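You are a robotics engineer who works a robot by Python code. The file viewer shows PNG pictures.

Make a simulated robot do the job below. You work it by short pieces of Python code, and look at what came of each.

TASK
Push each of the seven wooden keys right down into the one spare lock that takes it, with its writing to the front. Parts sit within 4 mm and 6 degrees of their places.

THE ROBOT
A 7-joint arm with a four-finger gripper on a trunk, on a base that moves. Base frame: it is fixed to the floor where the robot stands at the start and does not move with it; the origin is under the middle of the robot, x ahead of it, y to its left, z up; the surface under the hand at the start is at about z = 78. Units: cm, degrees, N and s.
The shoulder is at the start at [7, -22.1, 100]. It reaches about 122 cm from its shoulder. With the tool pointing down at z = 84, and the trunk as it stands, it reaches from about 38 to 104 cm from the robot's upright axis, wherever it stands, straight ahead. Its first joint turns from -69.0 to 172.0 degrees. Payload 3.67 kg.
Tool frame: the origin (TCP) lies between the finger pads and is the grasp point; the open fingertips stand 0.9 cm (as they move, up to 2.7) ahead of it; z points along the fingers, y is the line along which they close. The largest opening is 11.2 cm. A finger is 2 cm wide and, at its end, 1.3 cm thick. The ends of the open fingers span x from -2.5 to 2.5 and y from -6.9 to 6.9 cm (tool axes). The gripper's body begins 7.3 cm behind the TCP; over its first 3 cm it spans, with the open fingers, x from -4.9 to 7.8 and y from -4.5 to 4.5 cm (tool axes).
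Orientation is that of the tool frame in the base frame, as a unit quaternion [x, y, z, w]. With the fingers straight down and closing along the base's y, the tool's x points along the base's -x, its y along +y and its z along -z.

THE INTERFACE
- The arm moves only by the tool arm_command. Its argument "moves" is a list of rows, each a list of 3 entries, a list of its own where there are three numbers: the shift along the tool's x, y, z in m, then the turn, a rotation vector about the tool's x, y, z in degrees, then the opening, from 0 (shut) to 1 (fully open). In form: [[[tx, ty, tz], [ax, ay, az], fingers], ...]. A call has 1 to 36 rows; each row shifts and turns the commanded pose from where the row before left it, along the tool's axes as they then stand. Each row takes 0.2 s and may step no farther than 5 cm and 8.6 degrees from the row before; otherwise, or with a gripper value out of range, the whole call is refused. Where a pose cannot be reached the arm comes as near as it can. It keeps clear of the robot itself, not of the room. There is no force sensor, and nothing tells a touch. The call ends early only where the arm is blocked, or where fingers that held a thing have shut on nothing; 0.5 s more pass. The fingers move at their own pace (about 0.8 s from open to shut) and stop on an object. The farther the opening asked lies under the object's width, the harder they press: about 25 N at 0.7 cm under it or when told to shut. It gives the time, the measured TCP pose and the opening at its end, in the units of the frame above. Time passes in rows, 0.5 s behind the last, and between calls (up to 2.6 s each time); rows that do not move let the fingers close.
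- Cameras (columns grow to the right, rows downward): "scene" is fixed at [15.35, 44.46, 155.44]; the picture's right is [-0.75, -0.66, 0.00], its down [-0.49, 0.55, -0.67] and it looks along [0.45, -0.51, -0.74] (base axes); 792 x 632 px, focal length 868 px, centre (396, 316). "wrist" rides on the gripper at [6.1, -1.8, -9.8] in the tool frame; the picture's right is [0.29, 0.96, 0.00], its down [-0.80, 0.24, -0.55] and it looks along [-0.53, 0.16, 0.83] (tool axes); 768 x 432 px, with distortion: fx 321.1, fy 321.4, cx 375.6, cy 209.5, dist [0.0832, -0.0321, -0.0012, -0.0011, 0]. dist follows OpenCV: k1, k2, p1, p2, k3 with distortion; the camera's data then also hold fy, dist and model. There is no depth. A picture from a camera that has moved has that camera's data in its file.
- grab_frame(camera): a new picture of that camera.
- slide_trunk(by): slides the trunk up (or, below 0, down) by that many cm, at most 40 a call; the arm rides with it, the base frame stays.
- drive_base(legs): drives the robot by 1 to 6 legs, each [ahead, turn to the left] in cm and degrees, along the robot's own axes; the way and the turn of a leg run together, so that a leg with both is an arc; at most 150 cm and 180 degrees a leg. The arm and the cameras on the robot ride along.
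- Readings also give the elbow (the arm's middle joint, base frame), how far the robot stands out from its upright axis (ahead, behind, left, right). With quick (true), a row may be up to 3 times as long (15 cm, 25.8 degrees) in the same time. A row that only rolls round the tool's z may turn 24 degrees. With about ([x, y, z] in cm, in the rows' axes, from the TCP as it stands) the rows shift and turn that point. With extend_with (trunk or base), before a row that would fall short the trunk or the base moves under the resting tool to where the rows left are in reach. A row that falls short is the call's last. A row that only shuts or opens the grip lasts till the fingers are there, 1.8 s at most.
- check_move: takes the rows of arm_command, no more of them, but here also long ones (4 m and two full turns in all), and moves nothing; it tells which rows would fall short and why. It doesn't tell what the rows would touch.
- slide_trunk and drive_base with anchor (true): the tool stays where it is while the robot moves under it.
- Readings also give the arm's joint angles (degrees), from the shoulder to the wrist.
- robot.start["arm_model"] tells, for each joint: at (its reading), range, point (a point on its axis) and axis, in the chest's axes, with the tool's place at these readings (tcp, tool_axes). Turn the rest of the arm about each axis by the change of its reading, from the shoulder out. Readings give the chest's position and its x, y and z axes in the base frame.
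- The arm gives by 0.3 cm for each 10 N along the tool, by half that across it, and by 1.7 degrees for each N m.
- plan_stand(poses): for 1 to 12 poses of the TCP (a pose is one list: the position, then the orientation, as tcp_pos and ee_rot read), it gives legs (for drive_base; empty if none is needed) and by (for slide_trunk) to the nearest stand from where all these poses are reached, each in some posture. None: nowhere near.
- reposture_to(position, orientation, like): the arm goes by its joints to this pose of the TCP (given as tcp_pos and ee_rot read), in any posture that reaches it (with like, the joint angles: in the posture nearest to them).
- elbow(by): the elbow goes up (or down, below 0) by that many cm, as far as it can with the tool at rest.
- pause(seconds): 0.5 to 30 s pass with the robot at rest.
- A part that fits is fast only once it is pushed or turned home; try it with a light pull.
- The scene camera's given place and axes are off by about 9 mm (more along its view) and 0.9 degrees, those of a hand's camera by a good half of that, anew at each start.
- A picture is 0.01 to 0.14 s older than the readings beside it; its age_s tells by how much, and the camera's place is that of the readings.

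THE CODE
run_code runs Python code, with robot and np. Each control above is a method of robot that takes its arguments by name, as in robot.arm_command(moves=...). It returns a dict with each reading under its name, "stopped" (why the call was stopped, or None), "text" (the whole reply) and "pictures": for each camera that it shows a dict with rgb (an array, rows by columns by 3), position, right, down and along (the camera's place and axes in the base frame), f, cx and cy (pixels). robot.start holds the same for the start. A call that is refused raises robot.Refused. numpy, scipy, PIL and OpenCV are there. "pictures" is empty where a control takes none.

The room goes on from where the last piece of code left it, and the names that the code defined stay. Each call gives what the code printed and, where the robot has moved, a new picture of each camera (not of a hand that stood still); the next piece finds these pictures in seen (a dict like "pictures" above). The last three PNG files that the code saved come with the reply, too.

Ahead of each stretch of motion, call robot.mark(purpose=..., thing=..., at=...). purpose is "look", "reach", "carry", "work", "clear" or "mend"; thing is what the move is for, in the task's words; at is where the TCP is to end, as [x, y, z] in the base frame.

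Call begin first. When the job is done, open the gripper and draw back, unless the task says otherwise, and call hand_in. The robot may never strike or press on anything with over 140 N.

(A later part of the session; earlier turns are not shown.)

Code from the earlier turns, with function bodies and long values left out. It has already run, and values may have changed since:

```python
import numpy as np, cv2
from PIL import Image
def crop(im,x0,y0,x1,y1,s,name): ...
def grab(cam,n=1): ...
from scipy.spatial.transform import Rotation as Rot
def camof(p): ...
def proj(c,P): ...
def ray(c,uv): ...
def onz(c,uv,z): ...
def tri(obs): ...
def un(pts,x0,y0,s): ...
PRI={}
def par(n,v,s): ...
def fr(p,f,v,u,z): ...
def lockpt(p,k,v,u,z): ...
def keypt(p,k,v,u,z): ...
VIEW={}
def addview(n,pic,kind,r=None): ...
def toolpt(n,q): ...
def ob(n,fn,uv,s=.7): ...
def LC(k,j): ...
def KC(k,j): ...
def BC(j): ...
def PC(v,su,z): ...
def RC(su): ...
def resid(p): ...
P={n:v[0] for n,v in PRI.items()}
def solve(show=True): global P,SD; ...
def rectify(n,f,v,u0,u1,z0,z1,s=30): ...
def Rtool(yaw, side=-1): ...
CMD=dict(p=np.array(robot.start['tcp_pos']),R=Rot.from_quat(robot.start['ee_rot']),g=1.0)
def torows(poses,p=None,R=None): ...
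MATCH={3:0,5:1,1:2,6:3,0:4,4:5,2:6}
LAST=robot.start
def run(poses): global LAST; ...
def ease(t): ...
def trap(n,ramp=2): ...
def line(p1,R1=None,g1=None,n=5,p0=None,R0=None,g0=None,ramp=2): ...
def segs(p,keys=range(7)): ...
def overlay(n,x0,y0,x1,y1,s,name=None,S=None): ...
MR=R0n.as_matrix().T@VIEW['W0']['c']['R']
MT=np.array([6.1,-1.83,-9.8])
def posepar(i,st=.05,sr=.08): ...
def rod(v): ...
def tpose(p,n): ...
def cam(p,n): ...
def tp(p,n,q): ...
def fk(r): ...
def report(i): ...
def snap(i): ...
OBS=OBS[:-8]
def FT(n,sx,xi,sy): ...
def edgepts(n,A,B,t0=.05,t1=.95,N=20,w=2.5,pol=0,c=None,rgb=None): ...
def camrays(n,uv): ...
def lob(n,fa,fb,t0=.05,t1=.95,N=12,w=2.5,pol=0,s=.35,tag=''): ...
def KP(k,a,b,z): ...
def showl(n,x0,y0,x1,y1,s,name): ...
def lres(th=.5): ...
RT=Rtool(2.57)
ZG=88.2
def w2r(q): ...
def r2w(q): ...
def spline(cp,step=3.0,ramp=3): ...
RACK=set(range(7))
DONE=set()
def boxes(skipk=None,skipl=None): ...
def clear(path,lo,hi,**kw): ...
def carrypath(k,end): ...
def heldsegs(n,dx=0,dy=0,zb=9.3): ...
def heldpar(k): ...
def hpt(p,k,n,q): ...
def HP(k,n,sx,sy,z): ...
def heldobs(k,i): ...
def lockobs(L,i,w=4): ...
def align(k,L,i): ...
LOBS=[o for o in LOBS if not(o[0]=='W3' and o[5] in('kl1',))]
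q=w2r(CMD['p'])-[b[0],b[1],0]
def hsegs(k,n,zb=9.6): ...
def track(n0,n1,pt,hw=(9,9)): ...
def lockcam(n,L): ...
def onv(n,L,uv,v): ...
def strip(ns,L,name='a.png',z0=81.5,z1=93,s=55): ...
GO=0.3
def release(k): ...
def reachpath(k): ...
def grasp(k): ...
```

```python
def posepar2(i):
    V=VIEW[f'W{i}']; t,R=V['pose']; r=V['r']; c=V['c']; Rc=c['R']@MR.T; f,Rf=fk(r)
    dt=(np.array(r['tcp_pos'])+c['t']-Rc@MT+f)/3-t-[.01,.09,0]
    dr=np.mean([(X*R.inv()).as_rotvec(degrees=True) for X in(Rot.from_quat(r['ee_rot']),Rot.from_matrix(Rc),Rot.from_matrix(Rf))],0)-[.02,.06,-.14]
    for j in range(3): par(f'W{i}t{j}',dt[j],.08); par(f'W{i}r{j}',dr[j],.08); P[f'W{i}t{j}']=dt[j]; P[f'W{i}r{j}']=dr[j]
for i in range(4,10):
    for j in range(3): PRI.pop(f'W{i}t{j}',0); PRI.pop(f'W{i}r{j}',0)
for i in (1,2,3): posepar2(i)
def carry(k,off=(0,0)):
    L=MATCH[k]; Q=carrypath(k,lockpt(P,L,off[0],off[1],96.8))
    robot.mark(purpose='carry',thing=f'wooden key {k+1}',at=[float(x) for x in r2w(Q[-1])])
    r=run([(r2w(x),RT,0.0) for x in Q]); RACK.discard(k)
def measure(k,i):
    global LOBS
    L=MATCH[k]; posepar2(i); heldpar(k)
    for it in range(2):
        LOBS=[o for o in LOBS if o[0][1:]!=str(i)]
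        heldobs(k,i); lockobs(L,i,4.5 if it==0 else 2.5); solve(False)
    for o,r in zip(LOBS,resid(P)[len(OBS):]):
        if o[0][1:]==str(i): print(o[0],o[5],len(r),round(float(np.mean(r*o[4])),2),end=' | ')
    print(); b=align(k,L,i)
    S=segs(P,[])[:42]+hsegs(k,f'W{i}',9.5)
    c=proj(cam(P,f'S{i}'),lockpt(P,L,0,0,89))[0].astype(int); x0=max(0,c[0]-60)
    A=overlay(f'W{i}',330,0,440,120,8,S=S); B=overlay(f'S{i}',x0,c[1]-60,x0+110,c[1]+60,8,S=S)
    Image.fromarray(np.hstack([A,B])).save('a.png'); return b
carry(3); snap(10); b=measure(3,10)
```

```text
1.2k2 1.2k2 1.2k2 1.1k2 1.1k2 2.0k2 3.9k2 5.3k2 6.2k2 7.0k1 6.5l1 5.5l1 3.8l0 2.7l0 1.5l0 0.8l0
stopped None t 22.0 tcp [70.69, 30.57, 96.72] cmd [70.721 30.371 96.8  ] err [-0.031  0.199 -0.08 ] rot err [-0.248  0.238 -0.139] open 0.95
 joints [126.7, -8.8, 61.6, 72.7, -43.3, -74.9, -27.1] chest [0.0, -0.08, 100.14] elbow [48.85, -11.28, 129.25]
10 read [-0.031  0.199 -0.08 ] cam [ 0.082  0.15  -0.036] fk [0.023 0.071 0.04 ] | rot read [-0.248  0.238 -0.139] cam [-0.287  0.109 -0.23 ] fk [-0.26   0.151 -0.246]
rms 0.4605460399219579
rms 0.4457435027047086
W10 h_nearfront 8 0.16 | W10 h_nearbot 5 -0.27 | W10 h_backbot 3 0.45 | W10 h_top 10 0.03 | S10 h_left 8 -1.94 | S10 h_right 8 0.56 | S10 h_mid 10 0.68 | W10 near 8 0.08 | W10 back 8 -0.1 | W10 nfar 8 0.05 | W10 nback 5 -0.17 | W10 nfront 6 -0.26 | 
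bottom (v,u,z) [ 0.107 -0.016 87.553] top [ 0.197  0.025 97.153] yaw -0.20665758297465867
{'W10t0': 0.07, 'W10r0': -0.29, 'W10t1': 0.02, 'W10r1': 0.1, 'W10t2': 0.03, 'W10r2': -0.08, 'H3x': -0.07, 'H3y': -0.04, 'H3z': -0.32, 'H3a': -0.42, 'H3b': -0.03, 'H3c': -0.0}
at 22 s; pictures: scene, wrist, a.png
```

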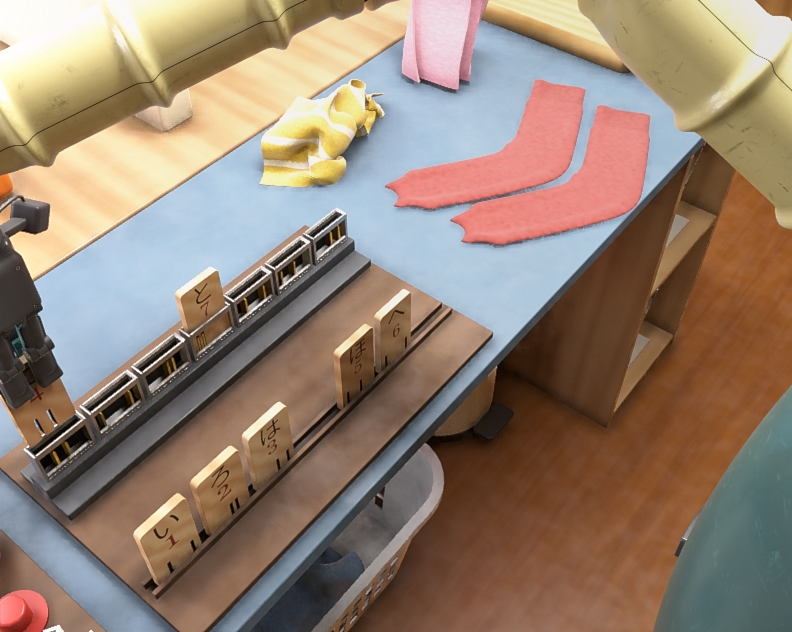

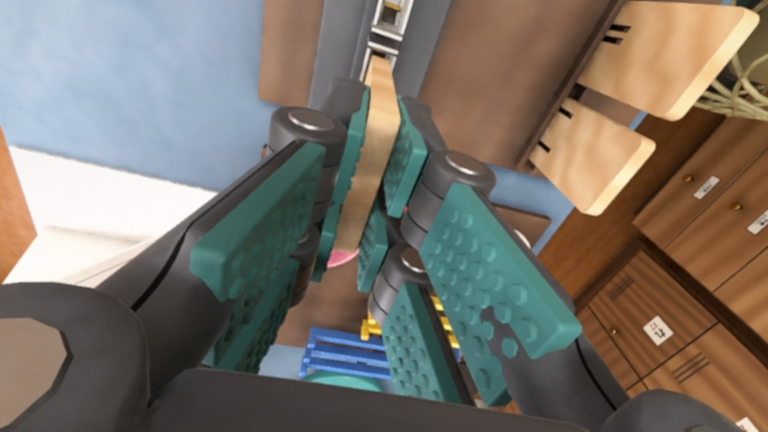

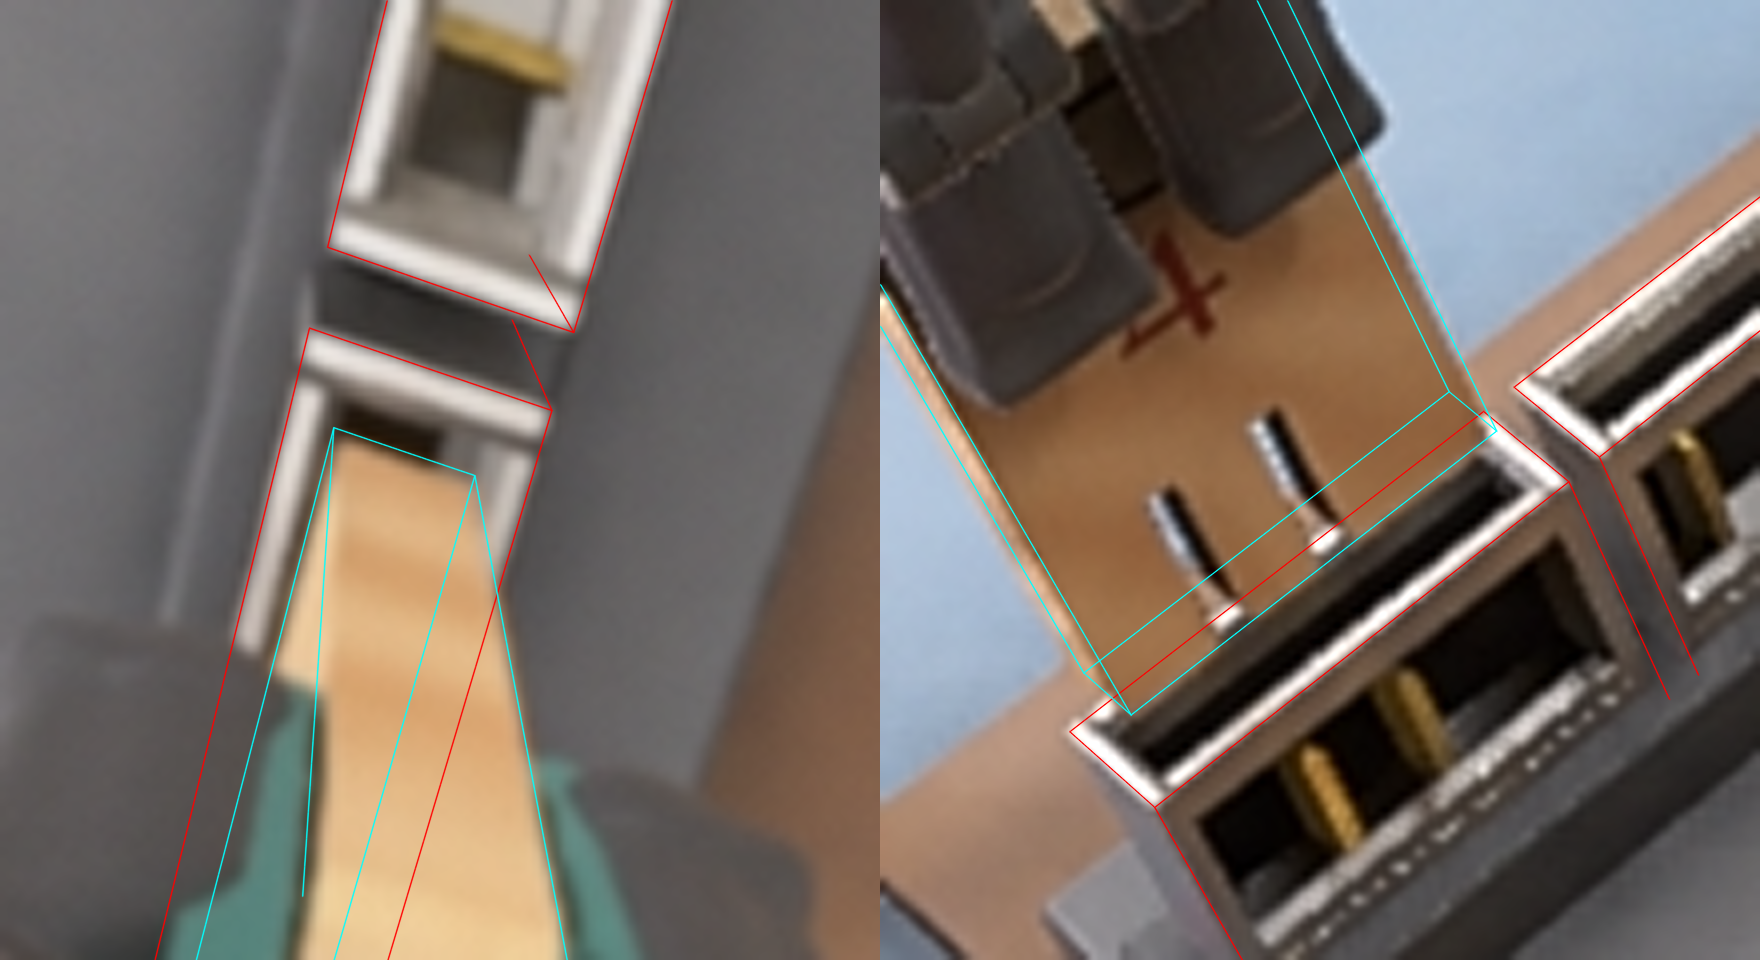

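```python
def prune(i,th=1.2):
    global LOBS
    keep=[not(o[0][1:]==str(i) and abs(np.mean(r*o[4]))>th) for o,r in zip(LOBS,resid(P)[len(OBS):])]
    if not all(keep): LOBS=[o for o,k in zip(LOBS,keep) if k]; solve(False)
prune(10); b=align(3,0,10)
def insert(k,i):
    L=MATCH[k]
    t,R=tpose(P,f'W{i}'); CMD['p']=t; CMD['R']=Rot.from_matrix(R)   # take the fitted pose as the present one
    loc=R.T@(hpt(P,k,f'W{i}',[0,0,8.5])-t)
    q=w2r(lockpt(P,L,0,0,0)-RT.apply(loc)); print('shift',q[:2]-w2r(t)[:2])
    assert np.abs(q[:2]-w2r(t)[:2]).max()<.5
    robot.mark(purpose='work',thing=f'wooden key {k+1}',at=[float(x) for x in r2w([q[0],q[1],91.8])])
    return run([(r2w([q[0],q[1],z]),RT,0.0) for z in (96.55,96.15,95.6,94.9,94.1,93.3,92.6,92.0,91.6,91.35)])
r=insert(3,10); snap(11); strip(['S10','S11'],0,s=60)
Image.fromarray(np.hstack([overlay(n,310,20,440,280,3,S=[]) for n in('W10','W11')])).save('b.png')
```

```text
rms 0.4039392100620365
bottom (v,u,z) [ 0.096  0.025 87.461] top [ 0.174  0.07  97.061] yaw -0.15791848215160667
{'W10t0': 0.07, 'W10r0': -0.3, 'W10t1': 0.02, 'W10r1': 0.1, 'W10t2': 0.01, 'W10r2': -0.07, 'H3x': -0.11, 'H3y': -0.02, 'H3z': -0.25, 'H3a': -0.36, 'H3b': -0.02, 'H3c': -0.02}
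shift [-0.121 -0.072]
stopped None t 24.2 tcp [70.63, 30.42, 91.83] cmd [70.677 30.317 91.35 ] err [-0.047  0.103  0.48 ] rot err [ 0.166 -0.158 -0.139] open 0.95
 joints [124.6, -8.9, 60.0, 75.4, -45.3, -70.5, -25.6] chest [-0.05, -0.02, 100.1] elbow [49.64, -10.82, 127.35]
11 read [-0.047  0.103  0.48 ] cam [0.071 0.103 0.45 ] fk [-0.096  0.121  0.604] | rot read [ 0.166 -0.158 -0.139] cam [ 0.105 -0.297 -0.276] fk [ 0.125 -0.257 -0.193]
at 24 s; pictures: scene, wrist, a.png, b.png
```

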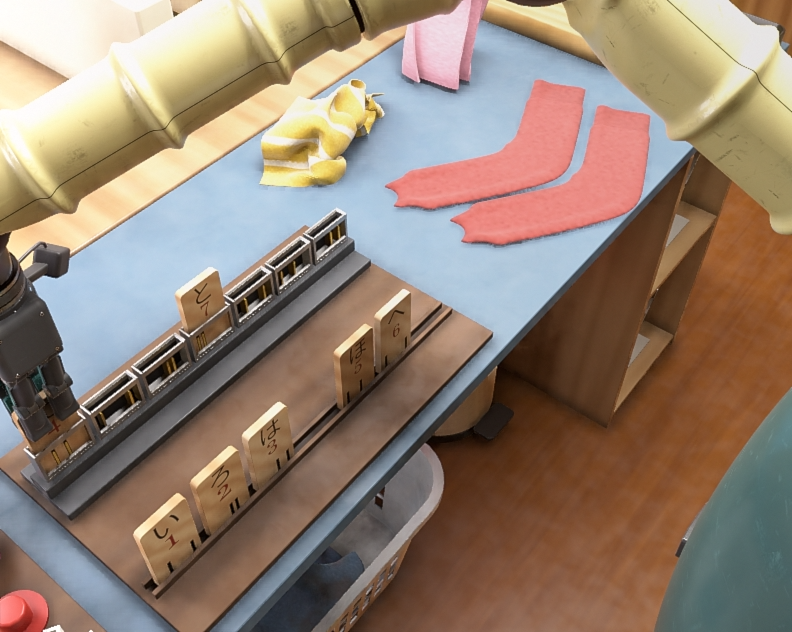

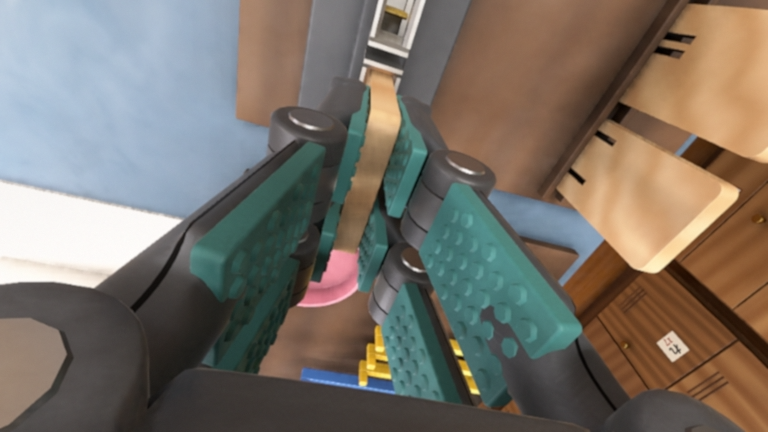

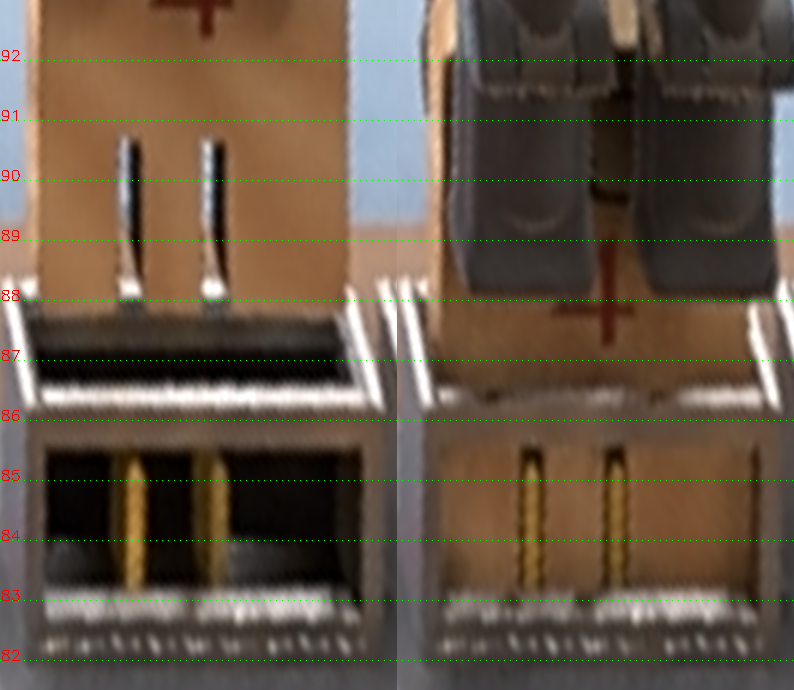

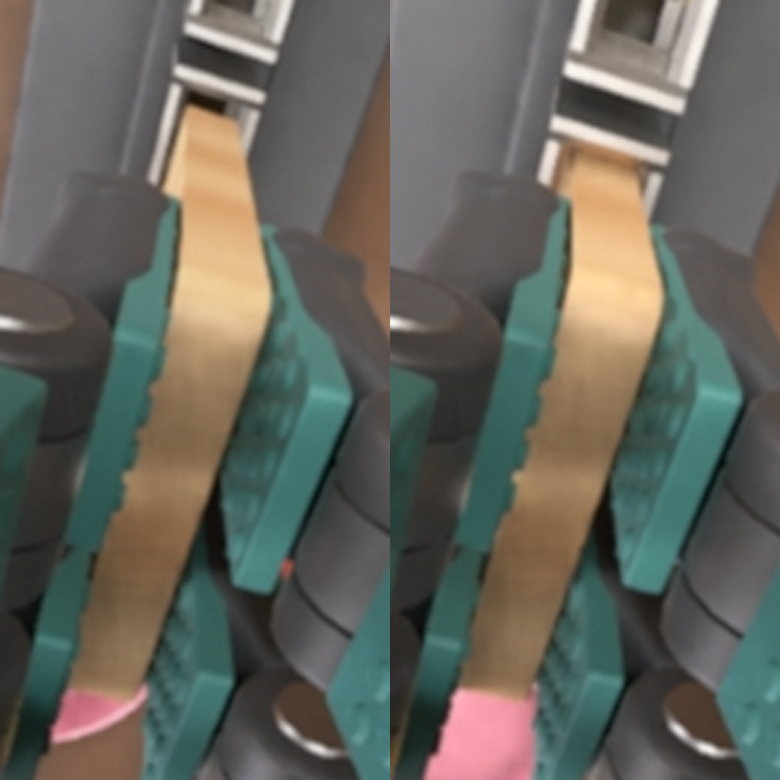

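```python
def fetch(k,i):
    r=grasp(k); snap(i)
    assert r['stopped'] is None and .75<r['opening']<1.1 and np.abs(np.array(r['tcp_pos'])-CMD['p']).max()<.45
    carry(k); snap(i+1); assert LAST['stopped'] is None
    b=measure(k,i+1); prune(i+1); return align(k,MATCH[k],i+1)
release(3); b=fetch(0,12)
```

```text
stopped None t 24.9 tcp [70.72, 30.38, 91.73] cmd [70.677 30.317 91.6  ] err [0.043 0.063 0.13 ] rot err [ 0.407 -0.072  0.185] open 3.33
 joints [124.4, -8.8, 60.1, 75.5, -45.3, -70.3, -26.1] chest [-0.02, 0.01, 100.06] elbow [49.99, -11.16, 127.27]
1.2d0 1.2d0 1.0d0 1.2d0 2.6d0 3.1d0 4.6d0 6.7k0 4.1k0 1.6k0 1.2k0 1.2k0 1.2k0
1.1d0 1.1d0 1.1d0 1.5d0 4.0d0 6.5d0 6.4k0 5.3k0 3.6k0 1.5k0 1.1k0 1.1k0 1.1k0
stopped None t 28.4 tcp [55.19, 29.79, 88.13] cmd [55.201 29.652 88.2  ] err [-0.011  0.138 -0.07 ] rot err [0.403 0.09  0.185] open 0.93
 joints [132.2, -7.9, 61.5, 97.6, -45.2, -58.4, -11.7] chest [0.0, 0.02, 100.05] elbow [46.09, -11.73, 132.83]
12 read [-0.011  0.138 -0.07 ] cam [-0.052  0.159 -0.026] fk [-0.091  0.158 -0.   ] | rot read [0.403 0.09  0.185] cam [0.311 0.035 0.126] fk [ 0.33  -0.023  0.235]
1.2k1 1.2k1 1.2k1 1.1k1 1.1k1 1.9k1 3.6k1 4.9k1 5.7k1 6.4k1 6.5d3 5.8d3 5.1d3 4.0d3 2.1d3 1.2d3 1.2d3 0.8l4
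stopped None t 32.4 tcp [71.77, 4.82, 96.72] cmd [71.85   4.851 96.8  ] err [-0.08  -0.031 -0.08 ] rot err [0.403 0.09  0.185] open 0.93
 joints [131.7, 16.2, 55.8, 95.6, -49.6, -70.6, -33.0] chest [0.0, -0.01, 100.13] elbow [46.13, -33.81, 132.31]
13 read [-0.08  -0.031 -0.08 ] cam [0.091 0.039 0.034] fk [-0.047  0.048 -0.066] | rot read [0.403 0.09  0.185] cam [0.31  0.026 0.122] fk [0.354 0.032 0.275]
rms 0.41674683280027297
rms 0.41052626469562586
W13 h_nearfront 8 -0.18 | W13 h_nearbot 5 0.53 | W13 h_backbot 5 -0.48 | W13 h_top 10 -0.09 | S13 h_left 10 -0.4 | S13 h_right 8 0.29 | S13 h_mid 10 0.4 | W13 near 8 -0.06 | W13 back 8 0.01 | W13 nfar 8 0.03 | W13 nback 5 -0.09 | W13 nfront 6 -0.14 | 
bottom (v,u,z) [ 0.015 -0.029 87.506] top [-0.031 -0.031 97.106] yaw 0.2803548342387203
{'W13t0': -0.01, 'W13r0': 0.32, 'W13t1': -0.12, 'W13r1': -0.01, 'W13t2': -0.03, 'W13r2': 0.32, 'H0x': -0.09, 'H0y': 0.0, 'H0z': -0.34, 'H0a': 0.25, 'H0b': 0.31, 'H0c': -0.07}
bottom (v,u,z) [ 0.015 -0.029 87.506] top [-0.031 -0.031 97.106] yaw 0.2803548342387203
{'W13t0': -0.01, 'W13r0': 0.32, 'W13t1': -0.12, 'W13r1': -0.01, 'W13t2': -0.03, 'W13r2': 0.32, 'H0x': -0.09, 'H0y': 0.0, 'H0z': -0.34, 'H0a': 0.25, 'H0b': 0.31, 'H0c': -0.07}
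at 32 s; pictures: scene, wrist, a.png
```

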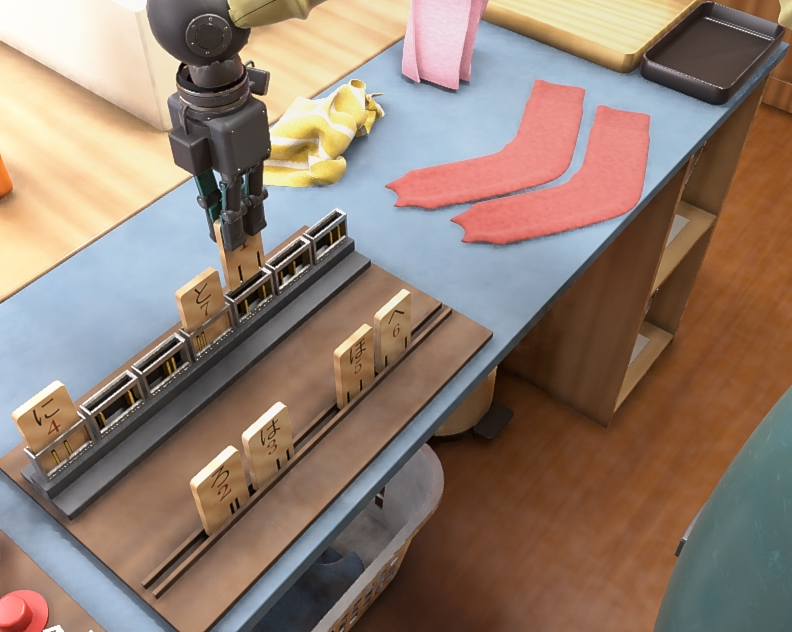

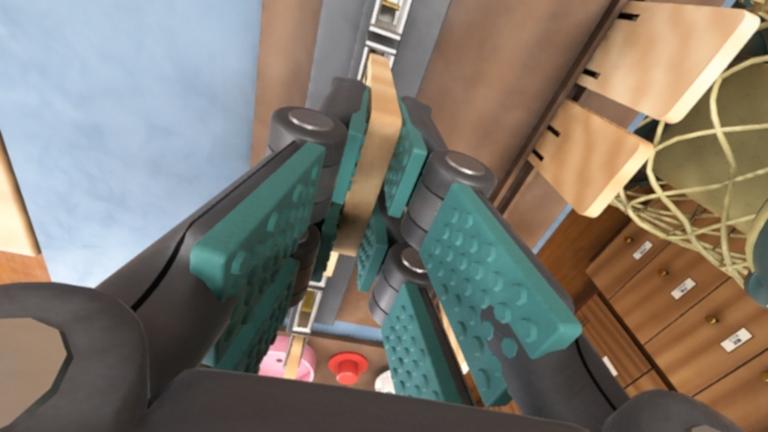

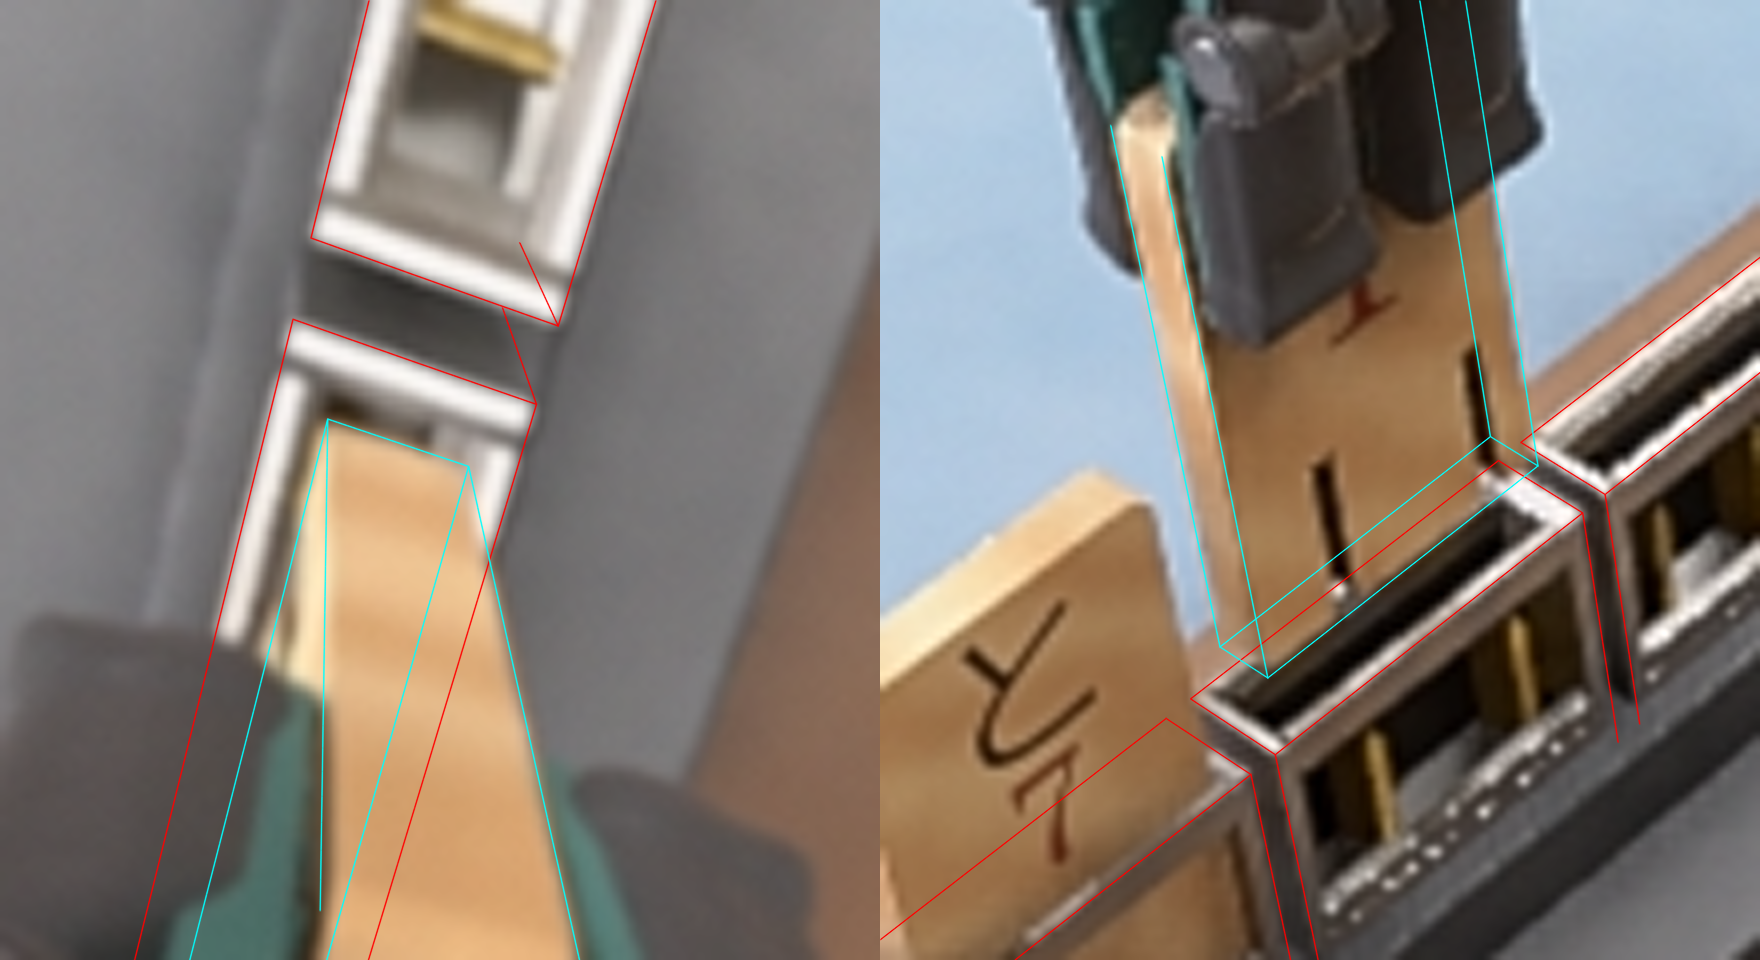

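```python
def insert(k,i):
    L=MATCH[k]
    t,R=tpose(P,f'W{i}'); CMD['p']=t; CMD['R']=Rot.from_matrix(R)
    Rk=Rtool(P['la'])*Rot.from_rotvec([P[f'H{k}a']*.7,P[f'H{k}b'],0],degrees=True).inv()
    loc=R.T@(hpt(P,k,f'W{i}',[0,0,8.5])-t)
    q=w2r(lockpt(P,L,0,0,0)-Rk.apply(loc)); print('shift',q[:2]-w2r(t)[:2])
    assert np.abs(q[:2]-w2r(t)[:2]).max()<.5
    robot.mark(purpose='work',thing=f'wooden key {k+1}',at=[float(x) for x in r2w([q[0],q[1],91.8])])
    r=run([(r2w([q[0],q[1],z]),Rk,0.0) for z in (96.55,96.15,95.6,94.9,94.1,93.3,92.6,92.0,91.6,91.3)])
    snap(i+1); strip([f'S{i}',f'S{i+1}'],L,s=55); return r
def release(k):
    q=w2r(CMD['p'])
    robot.mark(purpose='clear',thing=f'wooden key {k+1}',at=[float(x) for x in r2w([q[0],q[1],91.7])])
    r=run([(r2w([q[0],q[1],91.6]),CMD['R'],GO)]*2); DONE.add(MATCH[k])
    assert r['opening']>2.5
    Rm=Rot.concatenate([Rot.from_quat(r['ee_rot']),Rot.from_matrix(fk(r)[1])]).mean()
    CMD['R']=Rot.from_rotvec([-.03,-.06,.13],degrees=True)*Rm
r=insert(0,13)
```

```text
shift [0.018 0.031]
stopped None t 34.7 tcp [71.91, 4.97, 91.78] cmd [71.853  4.765 91.3  ] err [0.057 0.205 0.48 ] rot err [ 0.102 -0.261 -0.414] open 0.93
 joints [129.5, 15.5, 53.8, 97.3, -51.8, -66.4, -31.2] chest [-0.0, -0.02, 99.86] elbow [47.62, -33.21, 130.57]
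14 read [0.057 0.205 0.48 ] cam [0.    0.28  0.529] fk [0.067 0.214 0.333] | rot read [ 0.102 -0.261 -0.414] cam [-0.012 -0.229 -0.473] fk [ 0.085 -0.359 -0.343]
at 35 s; pictures: scene, wrist, a.png
```

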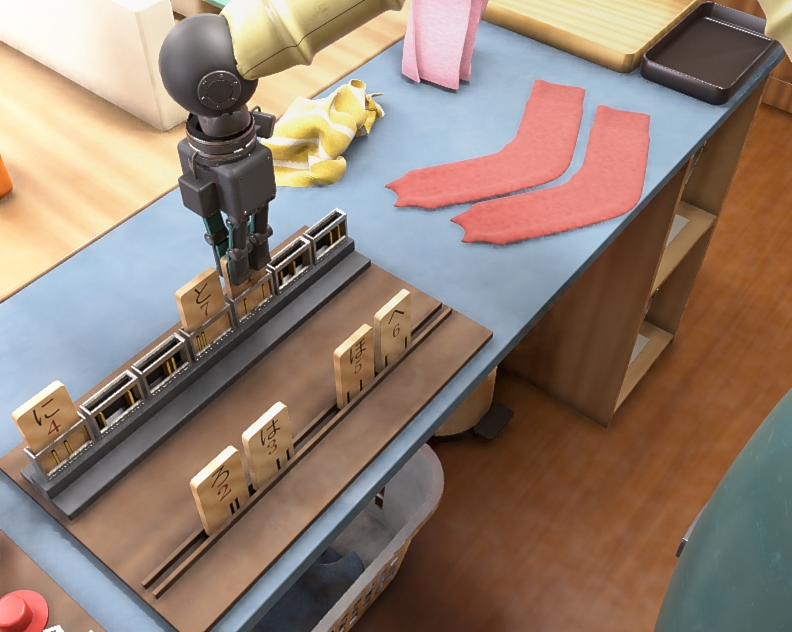

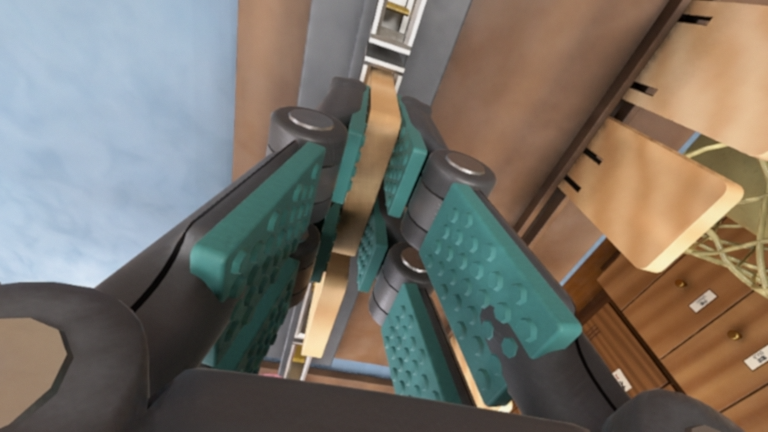

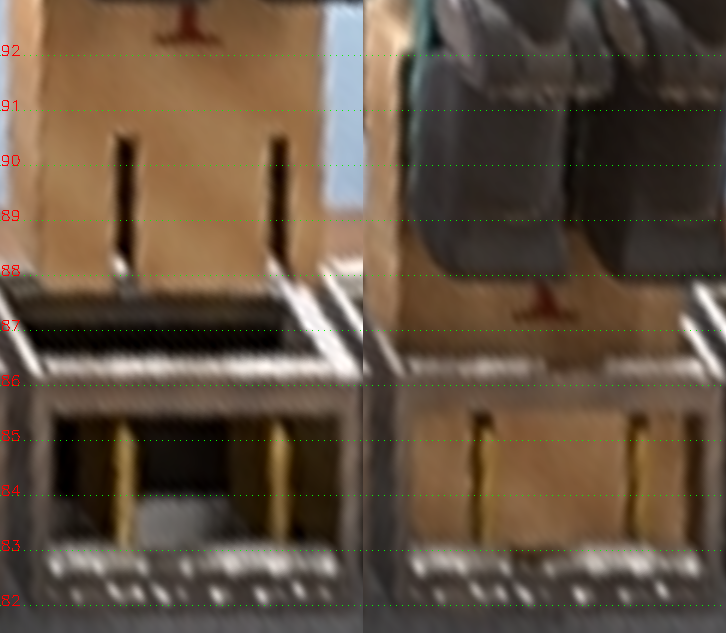

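```python
release(0); b=fetch(4,15)
```

```text
stopped None t 35.4 tcp [71.9, 4.91, 91.49] cmd [71.853  4.765 91.6  ] err [ 0.047  0.145 -0.11 ] rot err [-0.063 -0.103 -0.251] open 3.31
 joints [129.5, 15.4, 53.7, 97.3, -51.7, -66.5, -31.2] chest [0.03, -0.02, 99.82] elbow [47.72, -33.32, 130.25]
1.2d4 1.1d4 1.0d4 1.2d4 2.6d4 3.1d4 4.6d4 6.7k4 4.1k4 1.6k4 1.2k4 1.2k4 1.2k4
1.1d4 1.1d4 1.2d4 1.5d4 4.0d4 6.5d4 6.4k4 5.3k4 3.6k4 1.5k4 1.1k4 1.1k4 1.1k4
stopped None t 38.8 tcp [56.41, 4.29, 88.22] cmd [56.394  4.077 88.2  ] err [0.016 0.213 0.02 ] rot err [ 0.238  0.248 -0.139] open 0.91
 joints [136.1, 17.6, 52.9, 119.1, -54.6, -56.7, -16.5] chest [-0.06, -0.08, 99.93] elbow [43.5, -35.04, 134.92]
15 read [0.016 0.213 0.02 ] cam [0.099 0.285 0.094] fk [ 0.022  0.155 -0.125] | rot read [ 0.238  0.248 -0.139] cam [ 0.159  0.188 -0.348] fk [ 0.148  0.214 -0.371]
1.1k5 1.1k5 1.1k5 1.1k5 1.1k5 1.9k5 3.8k5 6.0k5 4.3d4 2.0d4 1.2d4 1.2d4 0.8l5
stopped None t 41.9 tcp [72.17, -1.36, 96.74] cmd [72.157 -1.522 96.8  ] err [ 0.013  0.162 -0.06 ] rot err [ 0.321  0.169 -0.218] open 0.91
 joints [132.9, 21.7, 53.7, 98.3, -51.0, -71.3, -35.3] chest [0.05, -0.03, 100.16] elbow [44.6, -38.42, 132.4]
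16 read [ 0.013  0.162 -0.06 ] cam [ 0.176  0.126 -0.081] fk [0.054 0.122 0.076] | rot read [ 0.321  0.169 -0.218] cam [ 0.042  0.113 -0.42 ] fk [ 0.186  0.203 -0.402]
bad W16 h_backbot
rms 0.406287352931944
bad W16 h_backbot
rms 0.4050138915908588
W16 h_nearfront 8 0.02 | W16 h_nearbot 5 0.07 | W16 h_top 10 -0.01 | S16 h_left 10 -0.37 | S16 h_right 8 0.27 | S16 h_mid 10 0.23 | W16 near 8 0.04 | W16 back 8 -0.04 | W16 nfar 8 0.07 | W16 nback 4 -0.0 | W16 nfront 5 -0.1 | 
bottom (v,u,z) [-0.019  0.006 87.477] top [ 0.005 -0.009 97.077] yaw -0.280298255761603
{'W16t0': 0.0, 'W16r0': 0.16, 'W16t1': 0.03, 'W16r1': 0.12, 'W16t2': -0.01, 'W16r2': -0.22, 'H4x': 0.04, 'H4y': -0.01, 'H4z': -0.28, 'H4a': -0.03, 'H4b': 0.07, 'H4c': -0.05}
bottom (v,u,z) [-0.019  0.006 87.477] top [ 0.005 -0.009 97.077] yaw -0.280298255761603
{'W16t0': 0.0, 'W16r0': 0.16, 'W16t1': 0.03, 'W16r1': 0.12, 'W16t2': -0.01, 'W16r2': -0.22, 'H4x': 0.04, 'H4y': -0.01, 'H4z': -0.28, 'H4a': -0.03, 'H4b': 0.07, 'H4c': -0.05}
at 42 s; pictures: scene, wrist, a.png
```

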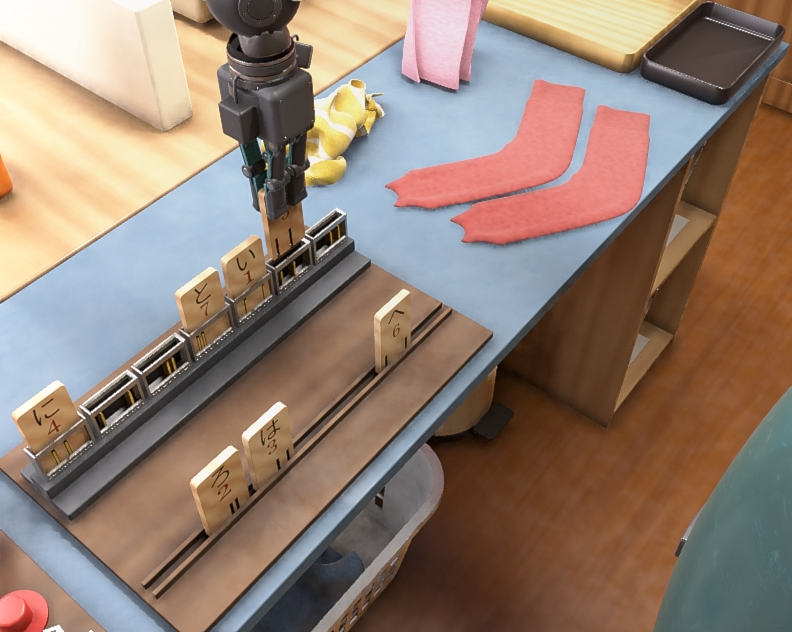

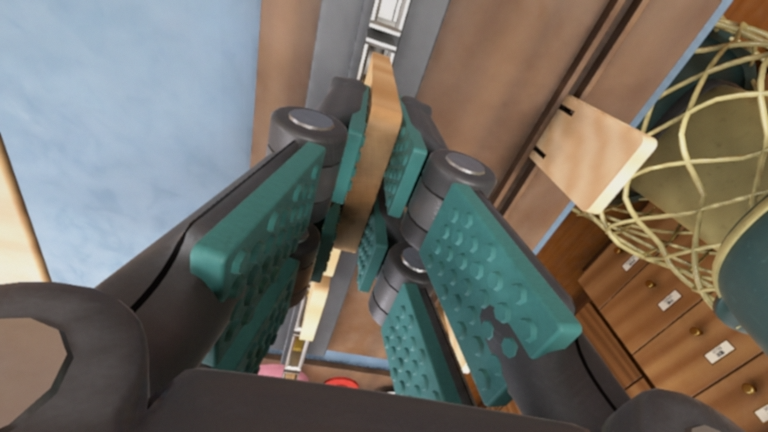

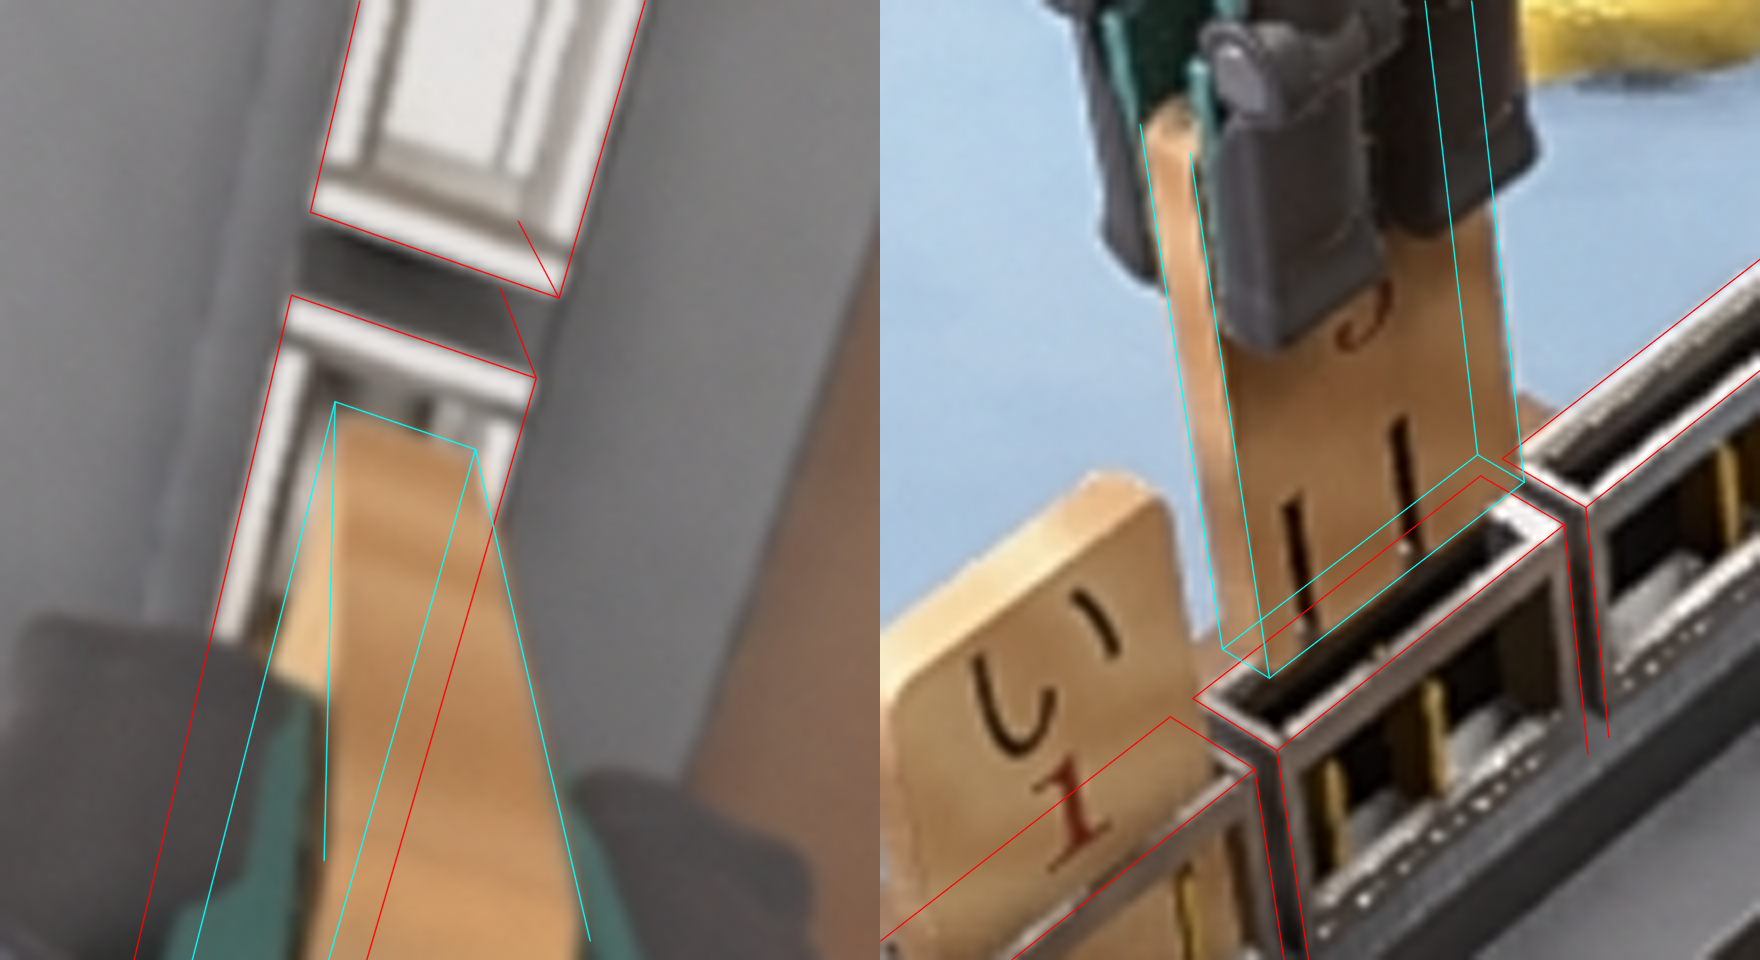

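```python
LOBS=[o for o in LOBS if not(o[0]=='W16' and o[5]=='h_nearbot')]
uv=un([(365,423),(400,432),(440,446)],330,0,8)
LOBS.append(('W16',HP(4,'W16',1,1,9.3),HP(4,'W16',1,-1,9.3),camrays('W16',uv),1.0,'h_nearbot',uv))
solve(False); b=align(4,5,16)
r=insert(4,16)
```

```text
rms 0.4051391178853344
bottom (v,u,z) [-0.039  0.029 87.477] top [ 0.001  0.001 97.077] yaw -0.2761100640794084
{'W16t0': 0.0, 'W16r0': 0.16, 'W16t1': 0.03, 'W16r1': 0.11, 'W16t2': -0.0, 'W16r2': -0.21, 'H4x': 0.02, 'H4y': -0.01, 'H4z': -0.28, 'H4a': -0.13, 'H4b': -0.01, 'H4c': -0.06}
shift [ 0.006 -0.002]
stopped None t 44.2 tcp [72.15, -1.37, 91.81] cmd [72.165 -1.496 91.3  ] err [-0.015  0.126  0.51 ] rot err [-0.157 -0.072  0.066] open 0.91
 joints [130.5, 21.1, 51.9, 100.1, -53.8, -67.3, -34.3] chest [0.08, 0.02, 99.91] elbow [46.03, -38.23, 130.42]
17 read [-0.015  0.126  0.51 ] cam [0.    0.171 0.574] fk [0.181 0.181 0.402] | rot read [-0.157 -0.072  0.066] cam [-0.184 -0.097  0.033] fk [-0.124 -0.03   0.129]
at 44 s; pictures: scene, wrist, a.png
```

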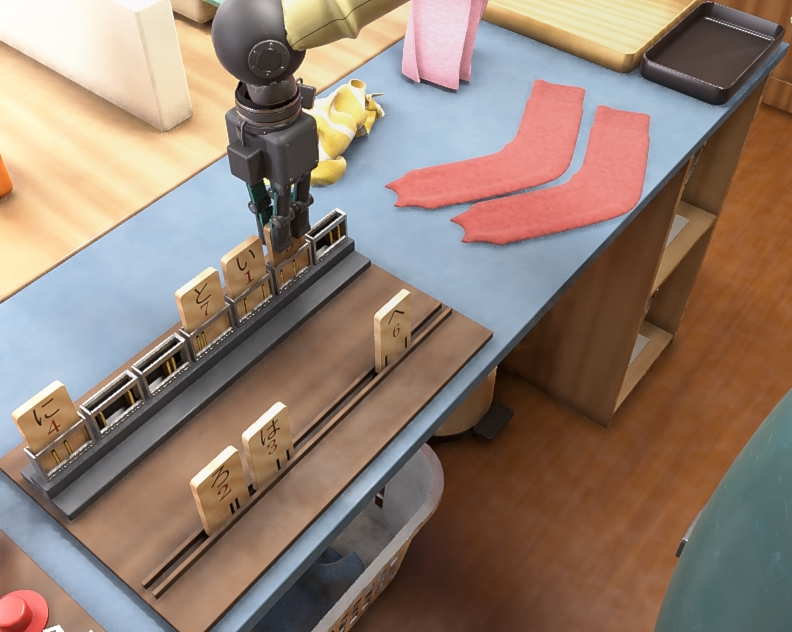

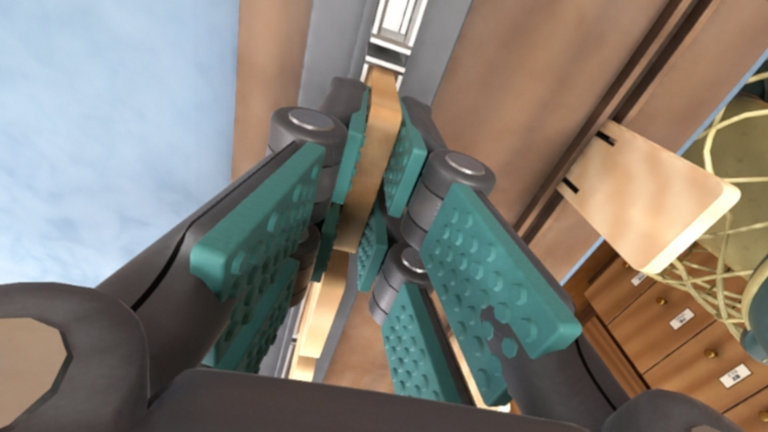

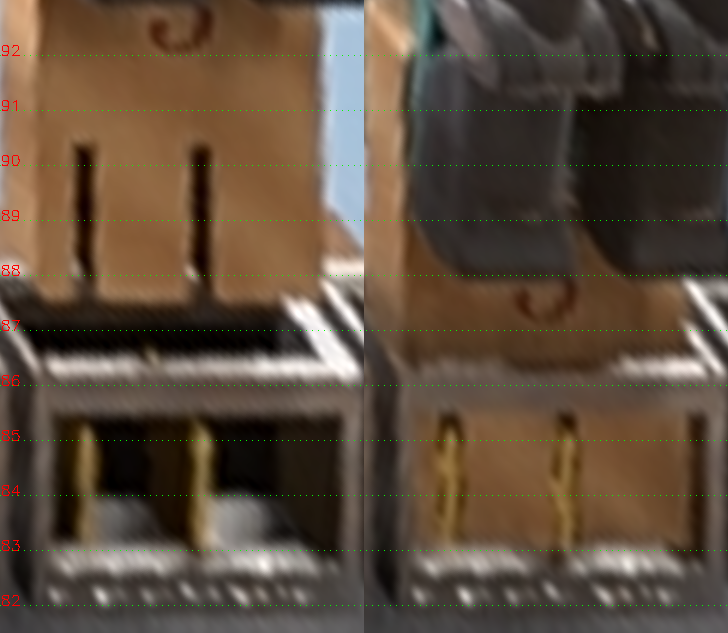

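```python
_clear=clear
def clear(path,lo,hi,**kw):
    s=_clear(path,lo,hi,**kw)
    import re
    assert min(float(x) for x in re.findall(r'(\d+\.\d)[a-z]',s))>=.7, s
    return s
release(4); b=fetch(5,18)
```

```text
stopped None t 44.8 tcp [72.15, -1.33, 91.4] cmd [72.165 -1.496 91.6  ] err [-0.015  0.166 -0.2  ] rot err [-0.157 -0.072  0.066] open 3.34
 joints [130.5, 21.1, 51.8, 100.3, -53.9, -67.1, -34.2] chest [0.13, 0.05, 99.87] elbow [46.07, -38.36, 130.32]
1.1d5 1.1d5 1.0d5 1.2d5 2.6d5 3.1d5 4.6d5 6.7k5 4.1k5 1.6k5 1.2k5 1.2k5 1.2k5
1.2d5 1.2d5 1.2d5 1.5d5 4.0d5 6.5d5 6.4k5 5.3k5 3.6k5 1.5k5 1.1k5 1.1k5 1.1k5
stopped None t 48.1 tcp [56.71, -2.05, 88.1] cmd [56.703 -2.249 88.2  ] err [ 0.007  0.199 -0.1  ] rot err [ 0.234  0.41  -0.139] open 0.94
 joints [137.0, 24.7, 50.3, 122.4, -57.4, -58.2, -19.5] chest [-0.02, -0.02, 99.92] elbow [41.58, -41.33, 133.59]
18 read [ 0.007  0.199 -0.1  ] cam [ 0.038  0.189 -0.09 ] fk [ 0.029  0.158 -0.167] | rot read [ 0.234  0.41  -0.139] cam [ 0.156  0.355 -0.312] fk [ 0.201  0.286 -0.187]
13.9k2 13.9k2 13.8l5 13.0l5 11.5l4 10.2d4 9.1d4 8.3d3 7.3k2 7.0k2 6.5d3 5.9d3 5.8d3 4.9d0 2.2d0 1.2d0 1.2d0 0.8l1
stopped None t 52.2 tcp [71.19, 24.17, 96.91] cmd [70.965 24.051 96.8  ] err [0.225 0.119 0.11 ] rot err [ 0.234  0.41  -0.139] open 0.94
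 joints [128.1, -2.2, 60.7, 79.9, -44.6, -72.9, -27.8] chest [-0.01, 0.0, 99.88] elbow [48.95, -16.93, 130.54]
19 read [0.225 0.119 0.11 ] cam [0.144 0.159 0.102] fk [ 0.156  0.18  -0.004] | rot read [ 0.234  0.41  -0.139] cam [ 0.08   0.364 -0.128] fk [ 0.232  0.15  -0.165]
bad W19 h_backbot
rms 0.3997851221172917
bad W19 h_backbot
rms 0.4017264140267255
W19 h_nearfront 7 0.02 | W19 h_nearbot 5 0.13 | W19 h_top 10 -0.03 | S19 h_left 5 -0.24 | S19 h_right 8 0.21 | S19 h_mid 6 0.1 | W19 near 8 -0.0 | W19 back 8 -0.07 | W19 nfar 8 0.04 | W19 nback 4 -0.1 | W19 nfront 5 -0.17 | 
bottom (v,u,z) [ 0.138 -0.05  87.601] top [ 0.205 -0.032 97.201] yaw -0.10104535135145279
{'W19t0': 0.19, 'W19r0': 0.15, 'W19t1': 0.03, 'W19r1': 0.25, 'W19t2': 0.09, 'W19r2': -0.01, 'H5x': 0.05, 'H5y': -0.0, 'H5z': -0.31, 'H5a': -0.16, 'H5b': 0.27, 'H5c': -0.04}
bottom (v,u,z) [ 0.138 -0.05  87.601] top [ 0.205 -0.032 97.201] yaw -0.10104535135145279
{'W19t0': 0.19, 'W19r0': 0.15, 'W19t1': 0.03, 'W19r1': 0.25, 'W19t2': 0.09, 'W19r2': -0.01, 'H5x': 0.05, 'H5y': -0.0, 'H5z': -0.31, 'H5a': -0.16, 'H5b': 0.27, 'H5c': -0.04}
at 52 s; pictures: scene, wrist, a.png
```

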